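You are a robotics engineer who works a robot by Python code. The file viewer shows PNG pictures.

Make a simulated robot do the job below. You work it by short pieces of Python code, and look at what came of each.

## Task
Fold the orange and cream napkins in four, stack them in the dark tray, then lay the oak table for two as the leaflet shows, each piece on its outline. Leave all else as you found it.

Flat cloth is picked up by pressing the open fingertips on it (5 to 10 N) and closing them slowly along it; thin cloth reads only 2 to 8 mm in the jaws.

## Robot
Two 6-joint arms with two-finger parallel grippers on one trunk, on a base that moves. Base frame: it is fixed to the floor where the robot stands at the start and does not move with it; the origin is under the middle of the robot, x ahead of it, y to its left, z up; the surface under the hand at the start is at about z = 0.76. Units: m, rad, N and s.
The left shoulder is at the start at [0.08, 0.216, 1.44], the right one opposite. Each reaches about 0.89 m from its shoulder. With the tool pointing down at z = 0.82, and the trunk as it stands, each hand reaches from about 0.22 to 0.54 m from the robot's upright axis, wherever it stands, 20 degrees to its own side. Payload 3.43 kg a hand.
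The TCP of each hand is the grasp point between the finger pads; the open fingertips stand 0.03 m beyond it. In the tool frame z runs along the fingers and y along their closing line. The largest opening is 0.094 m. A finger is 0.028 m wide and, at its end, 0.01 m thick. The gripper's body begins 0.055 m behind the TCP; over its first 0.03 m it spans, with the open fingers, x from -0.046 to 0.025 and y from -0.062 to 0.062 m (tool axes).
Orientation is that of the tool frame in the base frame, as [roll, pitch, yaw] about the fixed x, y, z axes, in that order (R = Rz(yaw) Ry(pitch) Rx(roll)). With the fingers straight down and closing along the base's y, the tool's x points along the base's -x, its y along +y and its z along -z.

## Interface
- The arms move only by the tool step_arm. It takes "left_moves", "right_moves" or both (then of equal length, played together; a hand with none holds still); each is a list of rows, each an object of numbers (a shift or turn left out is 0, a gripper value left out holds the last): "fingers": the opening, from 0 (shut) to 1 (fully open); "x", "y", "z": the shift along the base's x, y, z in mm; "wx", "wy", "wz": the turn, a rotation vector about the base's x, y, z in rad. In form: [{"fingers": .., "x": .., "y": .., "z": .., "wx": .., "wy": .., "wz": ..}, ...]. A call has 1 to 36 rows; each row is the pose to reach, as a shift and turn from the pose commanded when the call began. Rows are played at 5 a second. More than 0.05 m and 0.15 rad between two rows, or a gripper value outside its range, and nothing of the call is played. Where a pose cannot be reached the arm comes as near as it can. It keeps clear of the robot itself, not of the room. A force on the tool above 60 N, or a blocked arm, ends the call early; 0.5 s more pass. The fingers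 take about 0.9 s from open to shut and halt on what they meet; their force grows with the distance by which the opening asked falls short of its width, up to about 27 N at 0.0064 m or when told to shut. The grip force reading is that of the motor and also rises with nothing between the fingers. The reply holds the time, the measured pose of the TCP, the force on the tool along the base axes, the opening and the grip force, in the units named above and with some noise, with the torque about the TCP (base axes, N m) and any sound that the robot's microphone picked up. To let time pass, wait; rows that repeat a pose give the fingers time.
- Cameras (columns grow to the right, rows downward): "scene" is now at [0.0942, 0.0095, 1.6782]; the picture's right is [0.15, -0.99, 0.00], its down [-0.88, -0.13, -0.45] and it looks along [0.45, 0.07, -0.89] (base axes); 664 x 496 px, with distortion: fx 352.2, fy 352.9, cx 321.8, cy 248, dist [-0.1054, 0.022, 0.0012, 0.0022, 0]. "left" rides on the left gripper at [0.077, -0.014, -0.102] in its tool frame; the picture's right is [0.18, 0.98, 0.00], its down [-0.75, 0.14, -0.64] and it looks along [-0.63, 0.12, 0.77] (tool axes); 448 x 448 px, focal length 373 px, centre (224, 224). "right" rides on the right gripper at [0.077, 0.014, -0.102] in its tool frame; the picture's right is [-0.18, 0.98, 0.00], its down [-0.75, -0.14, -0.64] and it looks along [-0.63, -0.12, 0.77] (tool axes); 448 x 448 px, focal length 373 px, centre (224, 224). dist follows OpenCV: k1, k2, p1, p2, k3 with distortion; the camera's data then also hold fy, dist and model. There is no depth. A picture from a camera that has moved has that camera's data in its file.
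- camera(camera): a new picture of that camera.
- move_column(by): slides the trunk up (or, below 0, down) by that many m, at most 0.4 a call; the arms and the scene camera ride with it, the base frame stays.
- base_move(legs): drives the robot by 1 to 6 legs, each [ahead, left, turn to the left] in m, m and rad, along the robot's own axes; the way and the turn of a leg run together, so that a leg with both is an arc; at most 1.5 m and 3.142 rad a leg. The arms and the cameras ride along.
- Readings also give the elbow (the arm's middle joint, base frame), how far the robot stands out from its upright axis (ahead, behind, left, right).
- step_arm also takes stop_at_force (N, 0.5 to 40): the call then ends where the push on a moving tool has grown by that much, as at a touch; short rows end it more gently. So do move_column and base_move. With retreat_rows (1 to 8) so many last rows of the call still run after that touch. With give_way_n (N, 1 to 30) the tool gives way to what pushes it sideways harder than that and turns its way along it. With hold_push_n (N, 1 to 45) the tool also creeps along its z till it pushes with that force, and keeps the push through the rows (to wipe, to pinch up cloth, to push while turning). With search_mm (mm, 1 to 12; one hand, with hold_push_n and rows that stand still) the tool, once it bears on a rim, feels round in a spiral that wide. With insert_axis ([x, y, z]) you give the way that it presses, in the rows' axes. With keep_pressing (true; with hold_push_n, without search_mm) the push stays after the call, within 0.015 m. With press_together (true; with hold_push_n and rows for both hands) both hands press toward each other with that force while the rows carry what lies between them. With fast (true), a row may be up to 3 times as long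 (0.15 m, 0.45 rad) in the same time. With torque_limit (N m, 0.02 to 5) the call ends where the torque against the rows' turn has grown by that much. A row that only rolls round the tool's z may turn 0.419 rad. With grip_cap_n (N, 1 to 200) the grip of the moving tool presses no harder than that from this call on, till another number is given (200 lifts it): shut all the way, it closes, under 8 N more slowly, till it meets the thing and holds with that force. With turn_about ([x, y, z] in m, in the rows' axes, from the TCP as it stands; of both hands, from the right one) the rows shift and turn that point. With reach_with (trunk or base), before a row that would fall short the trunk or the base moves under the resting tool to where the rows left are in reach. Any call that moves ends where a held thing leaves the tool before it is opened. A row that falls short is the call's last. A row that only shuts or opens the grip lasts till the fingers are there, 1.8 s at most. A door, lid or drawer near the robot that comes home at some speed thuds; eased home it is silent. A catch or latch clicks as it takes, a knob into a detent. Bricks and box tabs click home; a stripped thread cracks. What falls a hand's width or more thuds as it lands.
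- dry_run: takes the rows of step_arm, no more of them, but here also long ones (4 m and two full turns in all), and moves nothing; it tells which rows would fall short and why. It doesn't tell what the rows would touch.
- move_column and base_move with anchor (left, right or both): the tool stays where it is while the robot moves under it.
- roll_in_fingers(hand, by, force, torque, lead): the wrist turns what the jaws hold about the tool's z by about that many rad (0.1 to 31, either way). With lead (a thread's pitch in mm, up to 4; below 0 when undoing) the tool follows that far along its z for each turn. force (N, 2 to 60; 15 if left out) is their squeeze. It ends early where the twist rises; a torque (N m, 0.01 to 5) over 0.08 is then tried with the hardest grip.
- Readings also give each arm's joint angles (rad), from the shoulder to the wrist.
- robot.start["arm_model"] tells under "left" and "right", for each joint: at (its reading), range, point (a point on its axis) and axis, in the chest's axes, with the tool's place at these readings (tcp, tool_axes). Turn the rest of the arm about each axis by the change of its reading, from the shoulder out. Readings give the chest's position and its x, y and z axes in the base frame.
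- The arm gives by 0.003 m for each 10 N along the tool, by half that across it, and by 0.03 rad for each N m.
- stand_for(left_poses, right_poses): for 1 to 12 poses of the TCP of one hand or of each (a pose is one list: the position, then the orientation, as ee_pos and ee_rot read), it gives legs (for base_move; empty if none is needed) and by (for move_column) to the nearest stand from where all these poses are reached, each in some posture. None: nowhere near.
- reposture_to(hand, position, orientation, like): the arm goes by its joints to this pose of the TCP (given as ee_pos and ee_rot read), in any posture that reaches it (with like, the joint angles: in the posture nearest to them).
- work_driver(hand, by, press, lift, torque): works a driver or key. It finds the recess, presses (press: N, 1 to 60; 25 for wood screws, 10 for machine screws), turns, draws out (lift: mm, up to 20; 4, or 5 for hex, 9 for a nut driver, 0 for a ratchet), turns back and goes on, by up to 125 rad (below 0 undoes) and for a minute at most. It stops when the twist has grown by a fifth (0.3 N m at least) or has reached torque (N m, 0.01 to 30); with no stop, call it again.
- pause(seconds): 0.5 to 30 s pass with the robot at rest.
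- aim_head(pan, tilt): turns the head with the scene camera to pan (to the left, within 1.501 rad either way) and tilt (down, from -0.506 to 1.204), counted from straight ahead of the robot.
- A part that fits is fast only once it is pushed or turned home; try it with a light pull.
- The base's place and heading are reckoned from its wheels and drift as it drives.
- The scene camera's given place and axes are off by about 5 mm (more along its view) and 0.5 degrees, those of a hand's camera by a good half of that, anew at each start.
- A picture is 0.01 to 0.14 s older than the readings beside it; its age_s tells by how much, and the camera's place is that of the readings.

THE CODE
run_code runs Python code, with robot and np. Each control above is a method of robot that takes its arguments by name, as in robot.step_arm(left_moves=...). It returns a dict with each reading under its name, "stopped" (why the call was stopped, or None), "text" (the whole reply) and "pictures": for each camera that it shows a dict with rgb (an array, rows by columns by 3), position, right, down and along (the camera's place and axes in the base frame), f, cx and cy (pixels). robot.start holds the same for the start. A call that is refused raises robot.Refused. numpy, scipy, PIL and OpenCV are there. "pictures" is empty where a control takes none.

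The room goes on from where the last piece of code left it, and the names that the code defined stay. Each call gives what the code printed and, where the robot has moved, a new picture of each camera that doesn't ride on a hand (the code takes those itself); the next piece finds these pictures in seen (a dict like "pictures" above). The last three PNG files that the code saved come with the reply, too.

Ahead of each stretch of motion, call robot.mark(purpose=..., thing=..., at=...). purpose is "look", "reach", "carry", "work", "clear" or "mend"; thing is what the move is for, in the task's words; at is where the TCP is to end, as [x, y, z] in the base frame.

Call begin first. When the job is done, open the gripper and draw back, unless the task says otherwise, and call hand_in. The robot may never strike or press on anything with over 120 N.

Request:
begin()

```text
The code runs in /workdir/runs/start0.
time: 0.0
left_ee_pos: [0.4843, 0.2431, 0.9667]
left_ee_rot: [-3.142, -0.002, -3.14]
left_wrist_force: [0.0, 0.0, 0.0]
left_moment: [0.0, 0.0, 0.0]
left_finger_gap: 0.094
left_gripper_force: 0.1
left_joint angles: [0.068, 0.168, 0.0, 1.785, 0.0, -1.953, -0.066]
left_elbow: [0.177, 0.222, 1.088]
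right_ee_pos: [0.4404, -0.1364, 0.968]
right_ee_rot: [-3.142, 0.0, 3.142]
right_wrist_force: [0.0, 0.0, 0.0]
right_moment: [0.0, 0.0, 0.0]
right_finger_gap: 0.094
right_gripper_force: 0.1
right_joint angles: [-0.216, 0.072, 0.0, 1.909, 0.0, -1.981, 0.216]
right_elbow: [0.141, -0.202, 1.081]
trunk travel left (down, up): [-0.771, 0.069]
robot x, y, heading: [-0.0008, 0.0004, 0.003]
stands out: [0.53, 0.33, 0.3, 0.3]
chest position: [0.0003, -0.0, 1.4393]
chest axes: [[1.0, 0.0, -0.0002], [0.0, 1.0, 0.0], [0.0002, 0.0, 1.0]]
head pan, tilt: [0.148, 1.103]
at 0 s; pictures: scene
```

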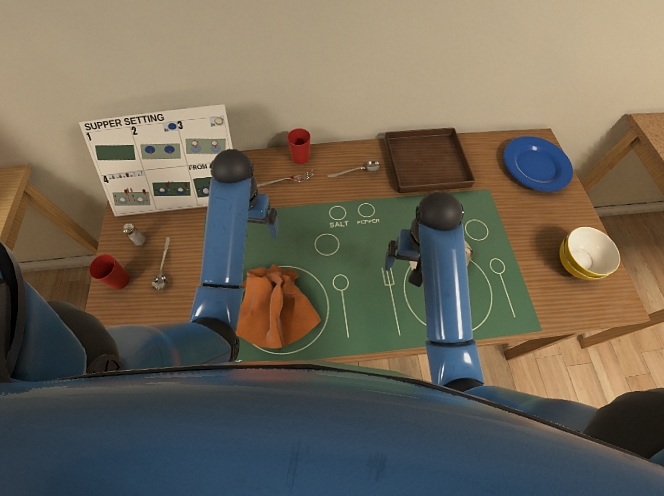

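```python
from PIL import Image
import cv2, json
print(robot.start.keys())
print(robot.start['arm_model'])
def save(p,name,s=2,box=None):
    im=Image.fromarray(p['rgb'])
    if box: im=im.crop(box)
    im=im.resize((int(im.width*s),int(im.height*s)),Image.LANCZOS); im.save(name)
r=robot.camera(camera='scene'); print(r['text']); S0=r['pictures']['scene']
print({k:v for k,v in S0.items() if k!='rgb'})
save(S0,'s.png',2.4)
L0=robot.camera(camera='left')['pictures']['left']; R0=robot.camera(camera='right')['pictures']['right']
save(L0,'l.png',2); save(R0,'r.png',2)
```

```text
dict_keys(['stopped', 'text', 'time', 'left_ee_pos', 'left_ee_rot', 'left_wrist_force', 'left_moment', 'left_finger_gap', 'left_gripper_force', 'left_joint angles', 'left_elbow', 'right_ee_pos', 'right_ee_rot', 'right_wrist_force', 'right_moment', 'right_finger_gap', 'right_gripper_force', 'right_joint angles', 'right_elbow', 'trunk travel left (down, up)', 'robot x, y, heading', 'stands out', 'chest position', 'chest axes', 'head pan, tilt', 'pictures', 'arm_model'])
{'left': {'at': [0.06807, 0.16703, 0.0, 1.78495, 0.00035, -1.95302, -0.06685], 'range': [[-1.8675, 1.8675], [-1.15192, 2.16421], [0.0, 0.0], [0.03491, 2.56563], [-2.86234, 2.86234], [-2.00713, 2.00713], [-3.00197, 3.00197]], 'point': [[0.0797, 0.2156, 0.1021], [0.0797, 0.2156, 0.0002], [0.0978, 0.2168, -0.107], [0.1763, 0.2222, -0.351], [0.2841, 0.2295, -0.3475], [0.4841, 0.2431, -0.2672], [0.484, 0.2431, -0.3372]], 'axis': [[-0.0002, 0.0, 1.0], [0.0679, -0.9977, 0.0], [0.0, 0.0, 0.0], [0.0679, -0.9977, 0.0], [-0.926, -0.0631, -0.3721], [0.0678, -0.9977, 0.0004], [0.0009, 0.0004, 1.0]], 'slides': [False, False, False, False, False, False, False], 'tcp': [0.4839, 0.2431, -0.4722], 'tool_axes': [[-1.0, -0.001, 0.0009], [-0.001, 1.0, -0.0004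], [-0.0009, -0.0004, -1.0]]}, 'right': {'at': [-0.2166, 0.07138, 0.0, 1.90939, -0.00017, -1.9806, 0.21677], 'range': [[-1.8675, 1.8675], [-1.15192, 2.16421], [0.0, 0.0], [0.03491, 2.56563], [-2.86234, 2.86234], [-2.00713, 2.00713], [-3.00197, 3.00197]], 'point': [[0.0797, -0.2157, 0.1021], [0.0797, -0.2157, 0.0002], [0.0873, -0.214, -0.1082], [0.1411, -0.2022, -0.3586], [0.2465, -0.179, -0.3521], [0.4399, -0.1364, -0.266], [0.4399, -0.1364, -0.336]], 'axis': [[0.0002, 0.0, -1.0], [0.2148, -0.9767, 0.0], [0.0, 0.0, 0.0], [0.2148, -0.9767, 0.0], [0.8956, 0.197, 0.3988], [0.2148, -0.9767, 0.0001], [0.0005, 0.0, -1.0]], 'slides': [False, False, False, False, False, False, False], 'tcp': [0.44, -0.1364, -0.471], 'tool_axes': [[-1.0, 0.0004, -0.0005], [0.0004, 1.0, 0.0], [0.0005, 0.0, -1.0]]}}
taken
{'position': array([0.0942, 0.0095, 1.6782]), 'right': array([ 0.1475, -0.9891,  0.    ]), 'down': array([-0.8829, -0.1317, -0.4508]), 'along': array([ 0.4458,  0.0665, -0.8926]), 'f': 352.2, 'cx': 321.8, 'cy': 248.0, 'fy': 352.9, 'dist': array([-0.1054,  0.022 ,  0.0012,  0.0022,  0.    ]), 'model': 'radial', 'age_s': 0.037}
at 0 s; pictures: s.png, l.png, r.png
```

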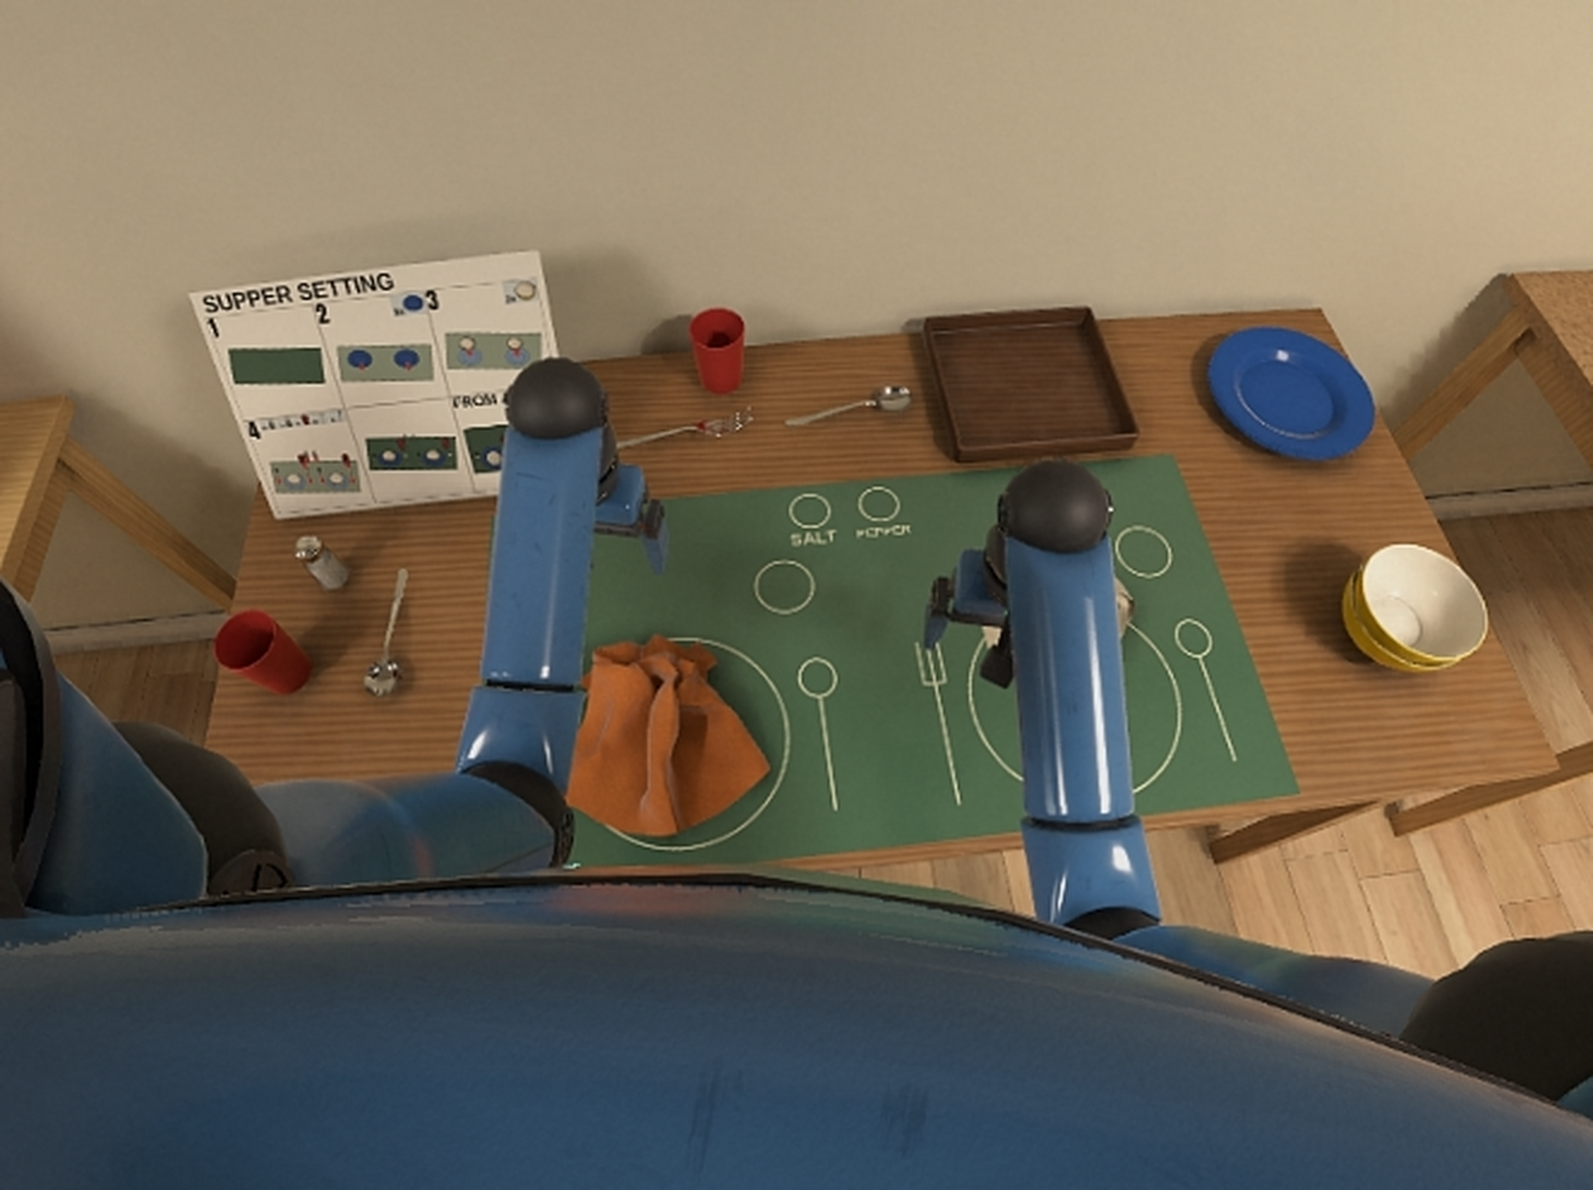

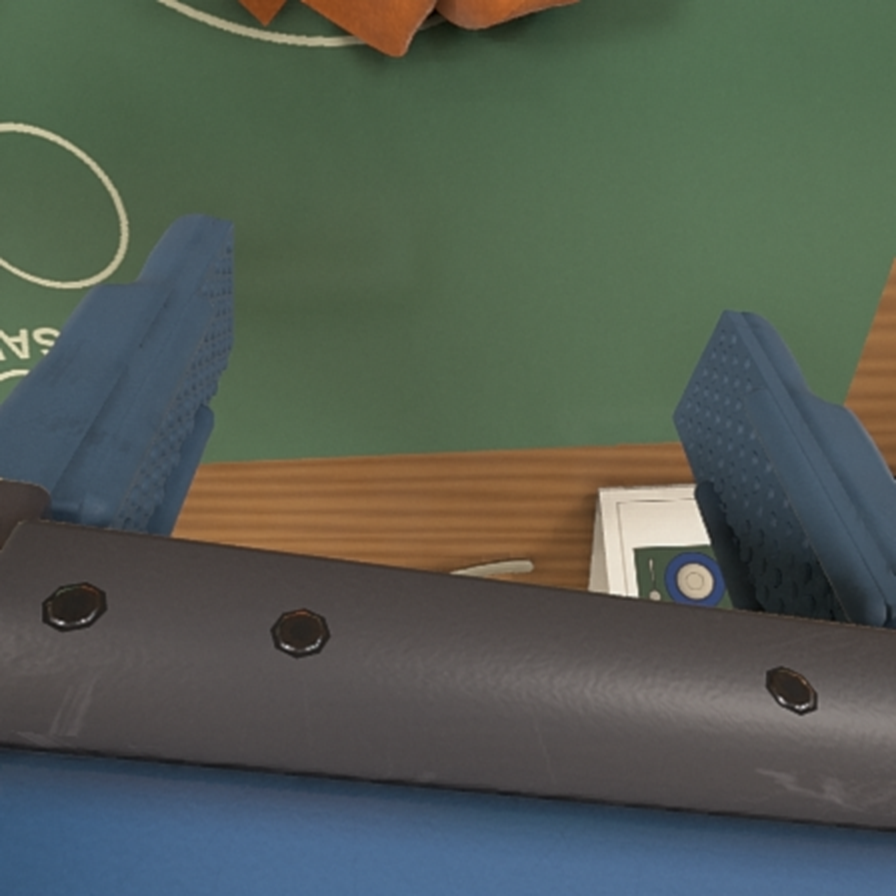

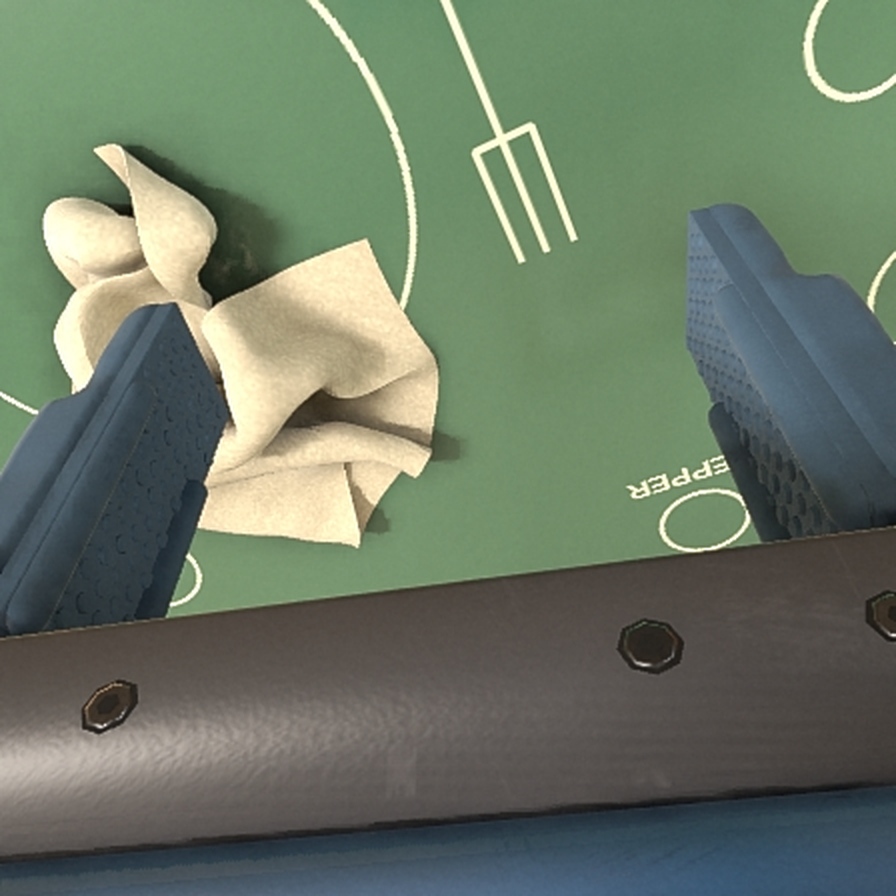

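```python
def avg(cam,n=8):
    ps=[robot.camera(camera=cam)['pictures'][cam] for i in range(n)]
    p=dict(ps[-1]); p['rgb']=np.mean([q['rgb'].astype(float) for q in ps],0).round().astype(np.uint8); return p
S0=avg('scene')
save(S0,'a.png',8,(70,95,250,225))
save(S0,'b.png',6,(480,110,664,300))
save(S0,'c.png',6,(215,110,420,370))
```

```text
at 0 s; pictures: a.png, b.png, c.png
```

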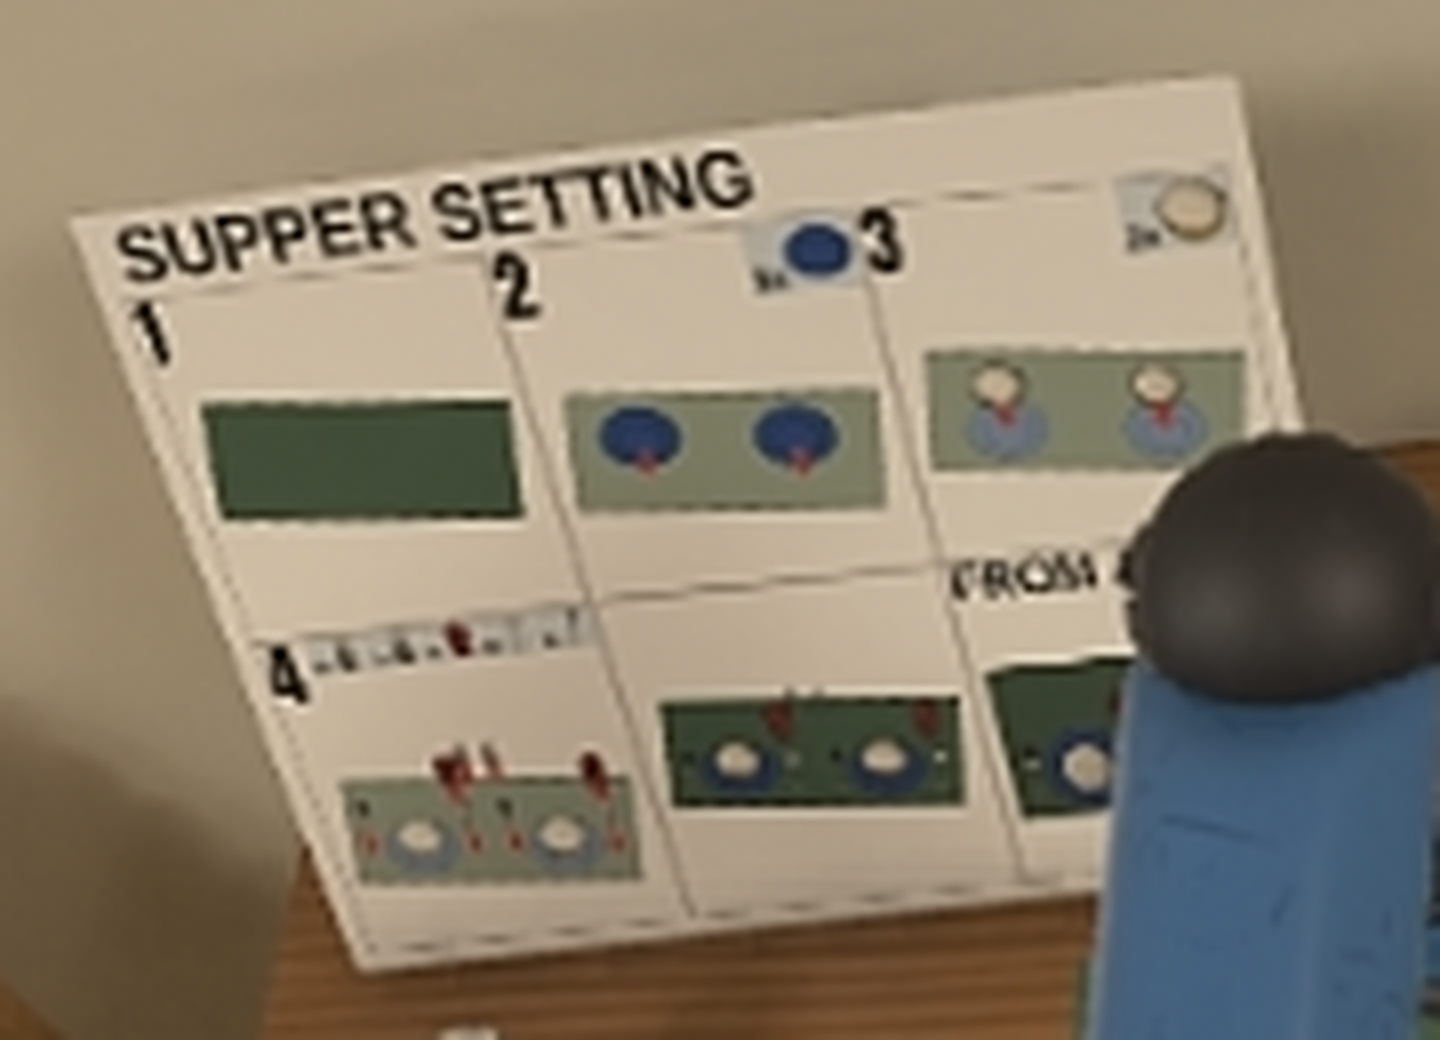

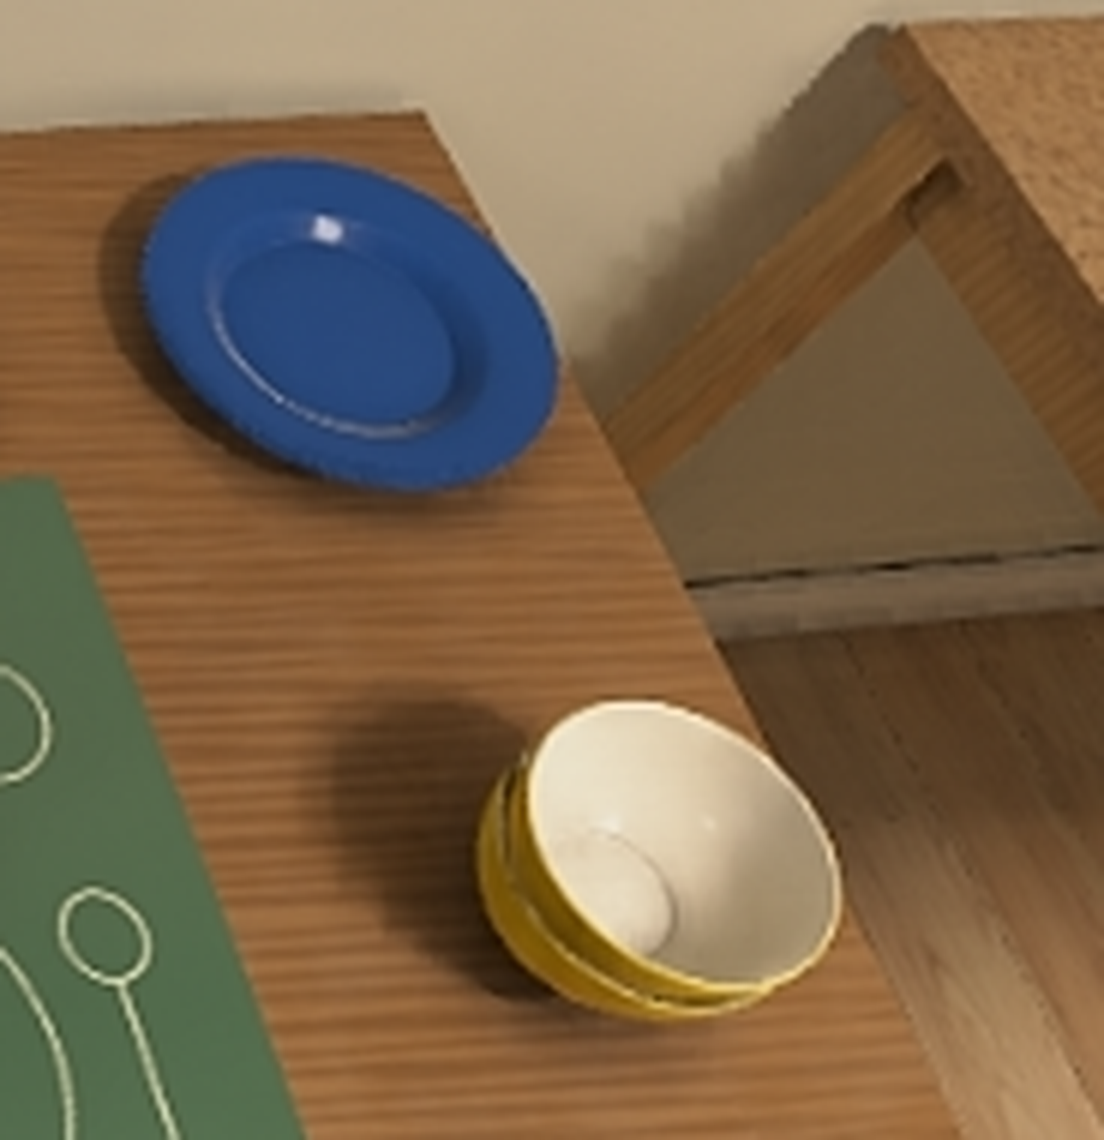

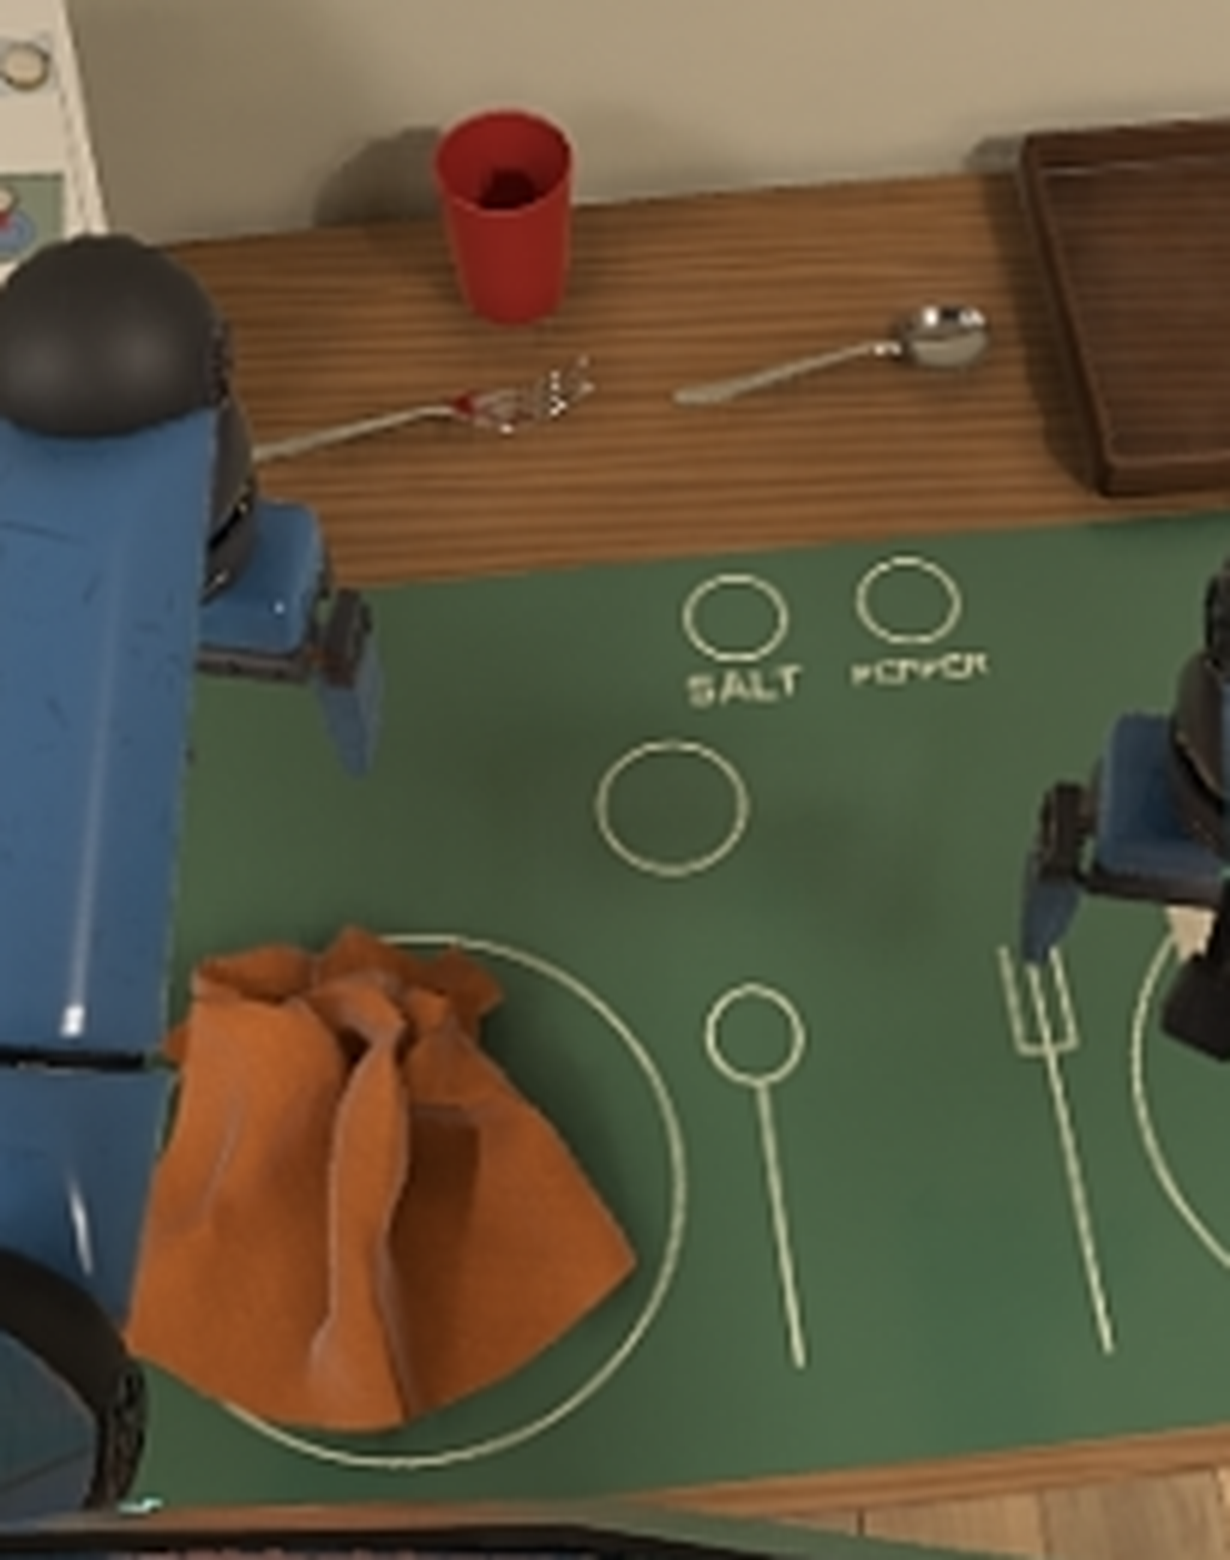

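```python
from scipy.spatial.transform import Rotation as Rot
def K_of(p):
    return np.array([[p['f'],0,p['cx']],[0,p.get('fy',p['f']),p['cy']],[0,0,1.]]), np.array(p.get('dist',np.zeros(5)),float)
def ray(p,uv):
    K,d=K_of(p); uv=np.array(uv,float).reshape(-1,1,2)
    n=cv2.undistortPointsIter(uv,K,d,None,None,(3,50,1e-9)).reshape(-1,2)
    return n[:,:1]*p['right']+n[:,1:]*p['down']+p['along']
def px2w(p,uv,z):
    D=ray(p,uv); t=(z-p['position'][2])/D[:,2]; W=p['position']+D*t[:,None]
    return W[0] if np.ndim(uv)==1 else W
def w2px(p,P):
    P=np.array(P,float); one=P.ndim==1; Q=P.reshape(-1,3)-p['position']
    zc=Q@p['along']; x=Q@p['right']/zc; y=Q@p['down']/zc
    K,d=K_of(p); r2=x*x+y*y; k=1+d[0]*r2+d[1]*r2**2+d[4]*r2**3
    xd=x*k+2*d[2]*x*y+d[3]*(r2+2*x*x); yd=y*k+d[2]*(r2+2*y*y)+2*d[3]*x*y
    o=np.c_[K[0,0]*xd+K[0,2],K[1,1]*yd+K[1,2]]; o[zc<=0]=-1e4
    return o[0] if one else o
def top(p,name,xr,yr,z=0.76,res=0.001,grid=0.05,pts=None):
    xs=np.arange(xr[1],xr[0],-res); ys=np.arange(yr[1],yr[0],-res)
    X,Y=np.meshgrid(xs,ys,indexing='ij')
    uv=w2px(p,np.c_[X.ravel(),Y.ravel(),np.full(X.size,z)]).reshape(len(xs),len(ys),2).astype(np.float32)
    im=cv2.remap(p['rgb'],uv[...,0],uv[...,1],cv2.INTER_CUBIC).copy()
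    if grid:
        ov=im.copy()
        for gx in np.arange(np.ceil(xr[0]/grid)*grid,xr[1],grid):
            i=int(round((xr[1]-gx)/res)); cv2.line(ov,(0,i),(len(ys),i),(255,255,255),1); cv2.putText(im,'%.2f'%gx,(2,i-2),0,0.42,(255,255,0),1); cv2.putText(ov,'%.2f'%gx,(2,i-2),0,0.42,(255,255,0),1)
        for gy in np.arange(np.ceil(yr[0]/grid)*grid,yr[1],grid):
            j=int(round((yr[1]-gy)/res)); cv2.line(ov,(j,0),(j,len(xs)),(255,255,255),1); cv2.putText(im,'%.2f'%gy,(j+2,12),0,0.42,(255,255,0),1); cv2.putText(ov,'%.2f'%gy,(j+2,12),0,0.42,(255,255,0),1)
        im=cv2.addWeighted(im,0.78,ov,0.22,0)
    if pts is not None:
        for q in pts: cv2.circle(im,(int(round((yr[1]-q[1])/res)),int(round((xr[1]-q[0])/res))),4,(255,0,255),1)
    if name: Image.fromarray(im).save(name)
    return im
robot.mark(purpose='look',thing='side tables, for the missing pieces',at=list(robot.start['left_ee_pos']))
r=robot.aim_head(pan=1.0,tilt=0.8); SL=avg('scene'); save(SL,'a.png',2)
r=robot.aim_head(pan=-1.0,tilt=0.8); SR=avg('scene'); save(SR,'b.png',2)
print(r['text'])
top(S0,'c.png',(0.15,0.9),(-0.8,0.8))
```

```text
time: 3.9
left_ee_pos: [0.4843, 0.2431, 0.9667]
left_ee_rot: [-3.142, -0.002, -3.14]
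left_wrist_force: [0.0, 0.0, 0.0]
left_moment: [0.01, 0.0, 0.0]
left_finger_gap: 0.094
left_gripper_force: 0.1
left_joint angles: [0.068, 0.168, 0.0, 1.785, 0.0, -1.953, -0.066]
left_elbow: [0.177, 0.222, 1.088]
right_ee_pos: [0.4404, -0.1364, 0.968]
right_ee_rot: [-3.142, 0.0, 3.142]
right_wrist_force: [0.0, 0.0, 0.0]
right_moment: [0.0, -0.01, 0.01]
right_finger_gap: 0.094
right_gripper_force: 0.1
right_joint angles: [-0.216, 0.072, 0.0, 1.909, 0.0, -1.981, 0.216]
right_elbow: [0.141, -0.202, 1.081]
trunk travel left (down, up): [-0.771, 0.069]
robot x, y, heading: [-0.0008, 0.0004, 0.003]
stands out: [0.53, 0.33, 0.3, 0.3]
chest position: [0.0003, -0.0, 1.4393]
chest axes: [[1.0, 0.0, -0.0002], [0.0, 1.0, 0.0], [0.0002, 0.0, 1.0]]
head pan, tilt: [-1.0, 0.799]
at 4 s; pictures: scene, a.png, b.png, c.png
```

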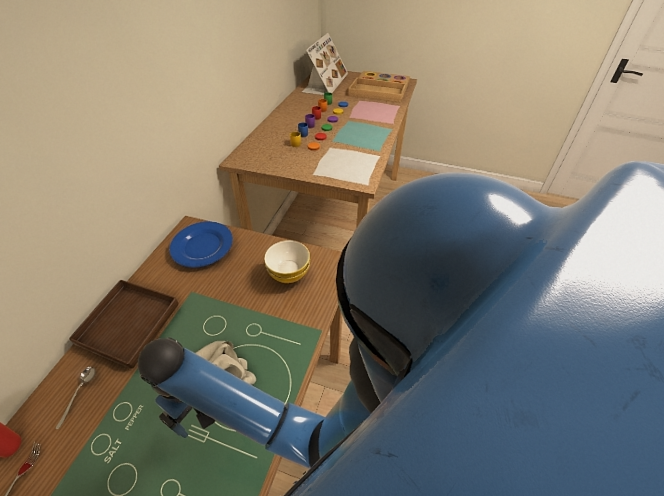

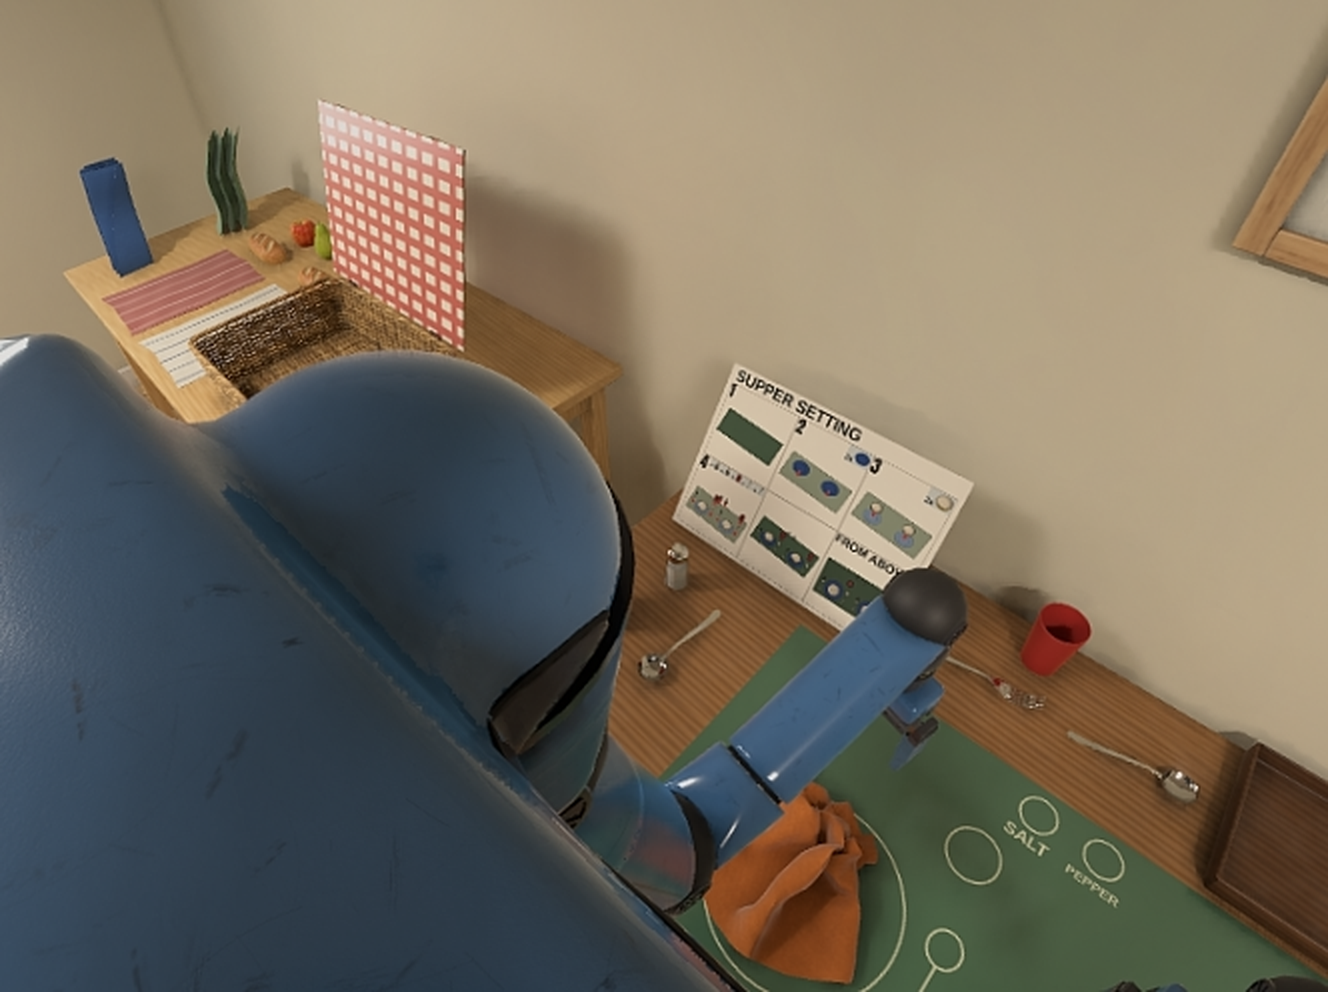

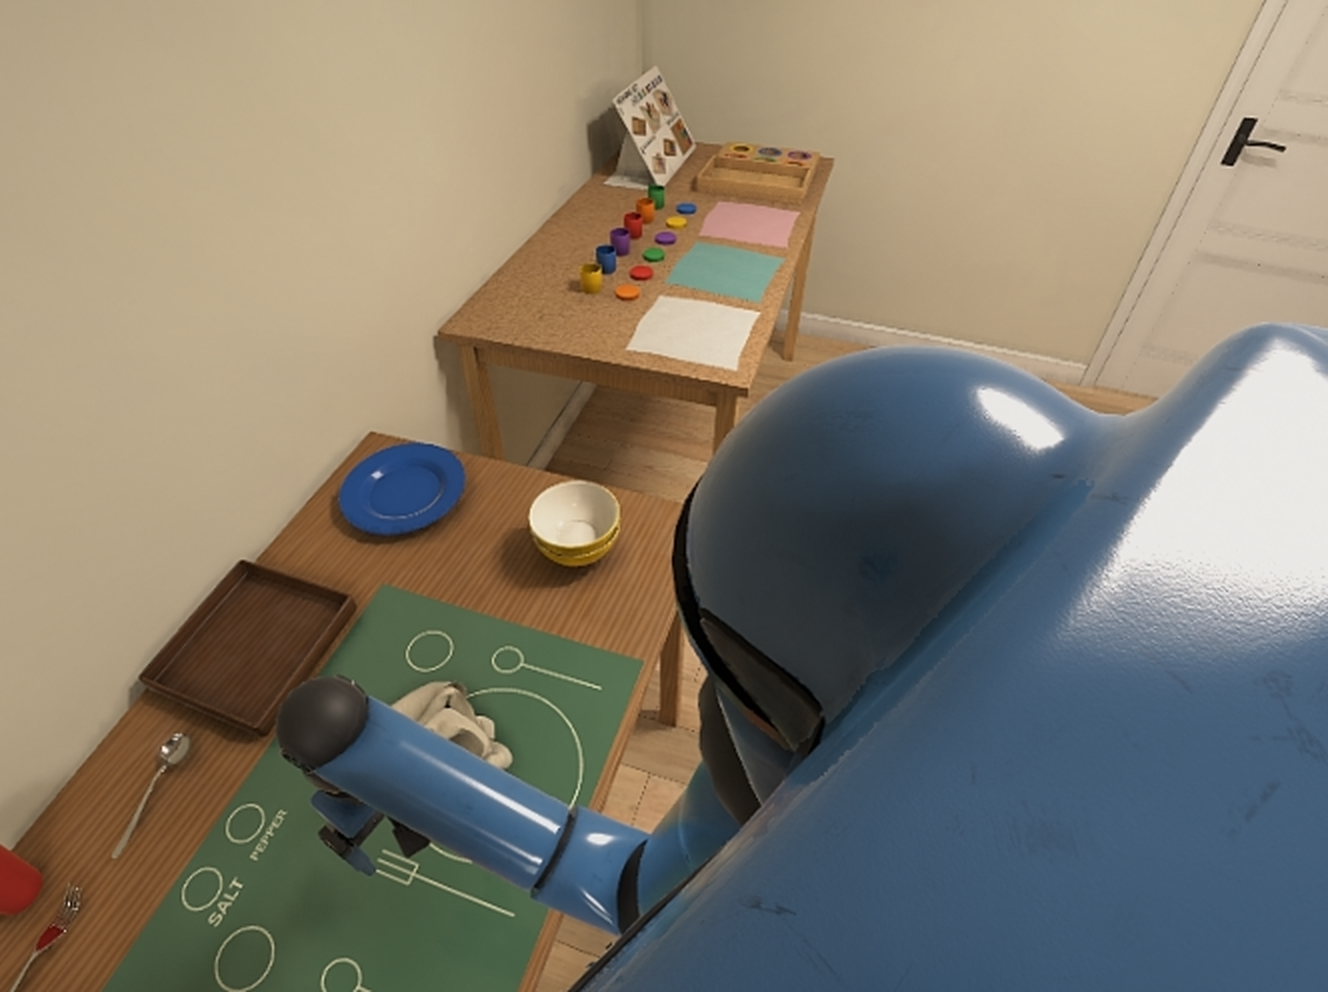

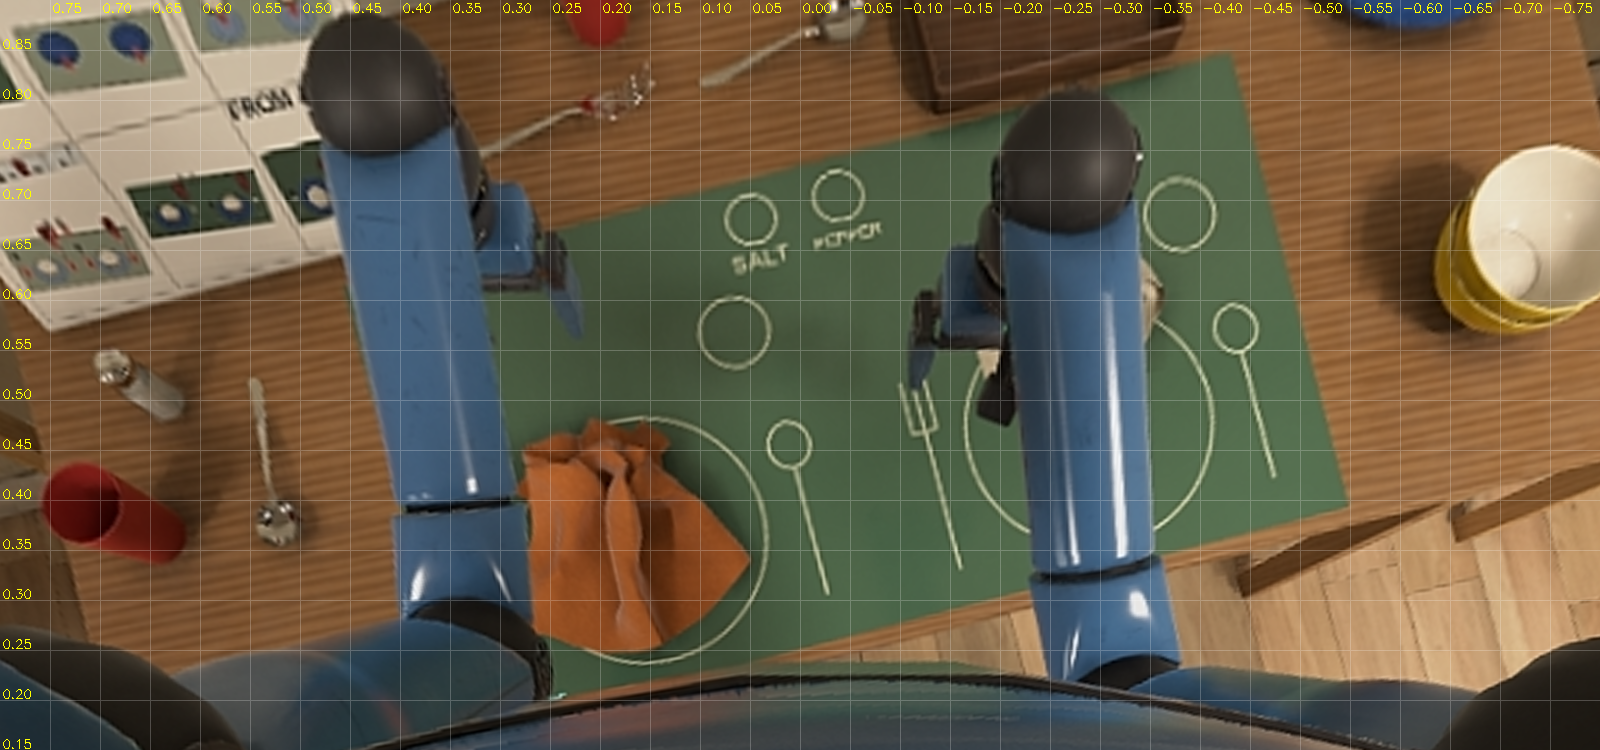

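```python
from scipy.optimize import least_squares
AM=robot.start['arm_model']
ST={'r':r}
def fk(h,q):
    m=AM[h]; Rr=np.eye(3); t=np.zeros(3); pts=[]
    for i in range(7):
        a=np.array(m['axis'][i]); p=np.array(m['point'][i]); pts.append(Rr@p+t)
        if np.linalg.norm(a)<.5: continue
        Ri=Rot.from_rotvec(a/np.linalg.norm(a)*(q[i]-m['at'][i])).as_matrix()
        t=t+Rr@(p-Ri@p); Rr=Rr@Ri
    return Rr@np.array(m['tcp'])+t, Rr@np.array(m['tool_axes']).T, pts
IDX=[0,1,3,4,5,6]
def ik(h,P,Rm,chest,q0=None):
    # chest=(x,y,z,heading)
    m=AM[h]; Rc=Rot.from_euler('z',chest[3]).as_matrix()
    Pl=Rc.T@(np.array(P)-np.array(chest[:3])); Rl=Rc.T@Rm
    q0=np.array(m['at'] if q0 is None else q0,float); rg=np.array(m['range'])[IDX]
    def f(x):
        q=q0.copy(); q[IDX]=x; p,Rq,_=fk(h,q)
        return np.r_[p-Pl,0.2*Rot.from_matrix(Rq@Rl.T).as_rotvec()]
    s=least_squares(f,np.clip(q0[IDX],rg[:,0]+1e-3,rg[:,1]-1e-3),bounds=(rg[:,0],rg[:,1]),xtol=1e-6,ftol=1e-8)
    q=q0.copy(); q[IDX]=s.x; pts=fk(h,q)[2]
    return q,np.linalg.norm(s.fun),Rc@pts[3]+np.array(chest[:3])
RD=np.diag([-1.,1,-1])
def Rz(a): return Rot.from_euler('z',a).as_matrix()
def Ry(a): return Rot.from_euler('y',a).as_matrix()
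def Rx(a): return Rot.from_euler('x',a).as_matrix()
for cz in (1.44,1.35,1.27,1.2,1.12):
  for tilt in (0,0.5,0.9):
    ok=[]
    for x in np.arange(0.25,1.0,0.025):
        q,e,el=ik('left',[x,0.16,0.79],Ry(-tilt)@RD,(0,0,cz,0))
        if e<5e-4: ok.append((round(x,3),round(el[2],2)))
    print(cz,tilt,ok[:1],ok[len(ok)//2:len(ok)//2+1],ok[-1:])
# height by triangulating outline centres between scene and hand cameras
def tri(obs):
    A=np.zeros((3,3)); b=np.zeros(3)
    for p,uv in obs:
        d=ray(p,uv)[0]; d/=np.linalg.norm(d); M=np.eye(3)-np.outer(d,d); A+=M; b+=M@p['position']
    X=np.linalg.solve(A,b); return X,[np.round(w2px(p,X)-uv,1) for p,uv in obs]
print(tri([(S0,(215+908/6-.5,110+601/6-.5)),(R0,(705/2-.5,520/2-.5))]))
print(tri([(S0,(215+1045/6-.5,110+1050/6-.5)),(R0,(503/2-.5,139/2-.5))]))
for uv in [(1297/2.4,793/2.4),(1172/2.4,454/2.4)]: print(px2w(S0,uv,0.76))
```

```text
1.44 0 [(np.float64(0.25), np.float64(1.1))] [(np.float64(0.425), np.float64(1.08))] [(np.float64(0.575), np.float64(1.15))]
1.44 0.5 [(np.float64(0.25), np.float64(1.13))] [(np.float64(0.45), np.float64(1.08))] [(np.float64(0.65), np.float64(1.14))]
1.44 0.9 [(np.float64(0.25), np.float64(1.13))] [(np.float64(0.475), np.float64(1.08))] [(np.float64(0.675), np.float64(1.15))]
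1.35 0 [(np.float64(0.25), np.float64(1.01))] [(np.float64(0.45), np.float64(0.99))] [(np.float64(0.65), np.float64(1.11))]
1.35 0.5 [(np.float64(0.25), np.float64(1.06))] [(np.float64(0.5), np.float64(0.99))] [(np.float64(0.725), np.float64(1.09))]
1.35 0.9 [(np.float64(0.25), np.float64(1.07))] [(np.float64(0.5), np.float64(0.99))] [(np.float64(0.75), np.float64(1.07))]
1.27 0 [(np.float64(0.25), np.float64(0.93))] [(np.float64(0.475), np.float64(0.92))] [(np.float64(0.7), np.float64(1.09))]
1.27 0.5 [(np.float64(0.25), np.float64(0.99))] [(np.float64(0.525), np.float64(0.91))] [(np.float64(0.775), np.float64(1.05))]
1.27 0.9 [(np.float64(0.25), np.float64(1.01))] [(np.float64(0.525), np.float64(0.91))] [(np.float64(0.8), np.float64(1.01))]
1.2 0 [(np.float64(0.6), np.float64(0.91))] [(np.float64(0.675), np.float64(0.97))] [(np.float64(0.725), np.float64(1.05))]
1.2 0.5 [(np.float64(0.325), np.float64(0.87))] [(np.float64(0.575), np.float64(0.85))] [(np.float64(0.8), np.float64(1.0))]
1.2 0.9 [(np.float64(0.25), np.float64(0.95))] [(np.float64(0.55), np.float64(0.84))] [(np.float64(0.85), np.float64(1.0))]
1.12 0 [(np.float64(0.675), np.float64(0.9))] [(np.float64(0.725), np.float64(0.96))] [(np.float64(0.75), np.float64(1.05))]
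1.12 0.5 [(np.float64(0.4), np.float64(0.76))] [(np.float64(0.625), np.float64(0.8))] [(np.float64(0.825), np.float64(0.97))]
1.12 0.9 [(np.float64(0.425), np.float64(0.77))] [(np.float64(0.65), np.float64(0.78))] [(np.float64(0.875), np.float64(0.94))]
(array([ 0.69820199, -0.03461567,  0.76470036]), [array([-0.9,  0.7]), array([-1.9,  2.3])])
(array([ 0.45175139, -0.11812371,  0.79707504]), [array([0.2, 0.4]), array([0.9, 1.2])])
[ 0.39334733 -0.54498939  0.76      ]
[ 0.84685185 -0.42945303  0.76      ]
at 4 s; pictures: none, as the robot has not moved
```

```python
def show(r,keys=('time','stopped','left_ee_pos','left_ee_rot','left_wrist_force','left_finger_gap','left_gripper_force','right_ee_pos','right_ee_rot','right_wrist_force','right_finger_gap','right_gripper_force','chest position','robot x, y, heading')):
    ST['r']=r
    print(' | '.join('%s=%s'%(k.replace('left_','L').replace('right_','R'),r.get(k)) for k in keys))
    for ln in r['text'].split('\n'):
        if ln.split(':')[0] not in r and ln.strip(): print('  >>',ln)
robot.mark(purpose='reach',thing='orange napkin',at=[0.41,0.355,0.967])
r=robot.aim_head(pan=0.0,tilt=1.15)
r=robot.base_move(legs=[[0,0,0.247]]); show(r)
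S1=avg('scene'); save(S1,'a.png',2.4)
L1=avg('left',3); R1=avg('right',3)
Image.fromarray(np.hstack([L1['rgb'][::-1,::-1],R1['rgb'][::-1,::-1]])).resize((1600,800),Image.LANCZOS).save('b.png')
```

```text
time=7.0 | stopped=None | Lee_pos=[0.4119, 0.3516, 0.9668] | Lee_rot=[-3.142, -0.002, -2.897] | Lwrist_force=[-0.9, 0.9, 0.8] | Lfinger_gap=0.094 | Lgripper_force=0.1 | Ree_pos=[0.4606, -0.0273, 0.9678] | Ree_rot=[-3.142, 0.0, -2.899] | Rwrist_force=[0.0, 0.5, -0.5] | Rfinger_gap=0.094 | Rgripper_force=0.0 | chest position=[0.0008, -0.0011, 1.4393] | robot x, y, heading=[0.004, -0.0039, 0.246]
at 7 s; pictures: scene, a.png, b.png
```

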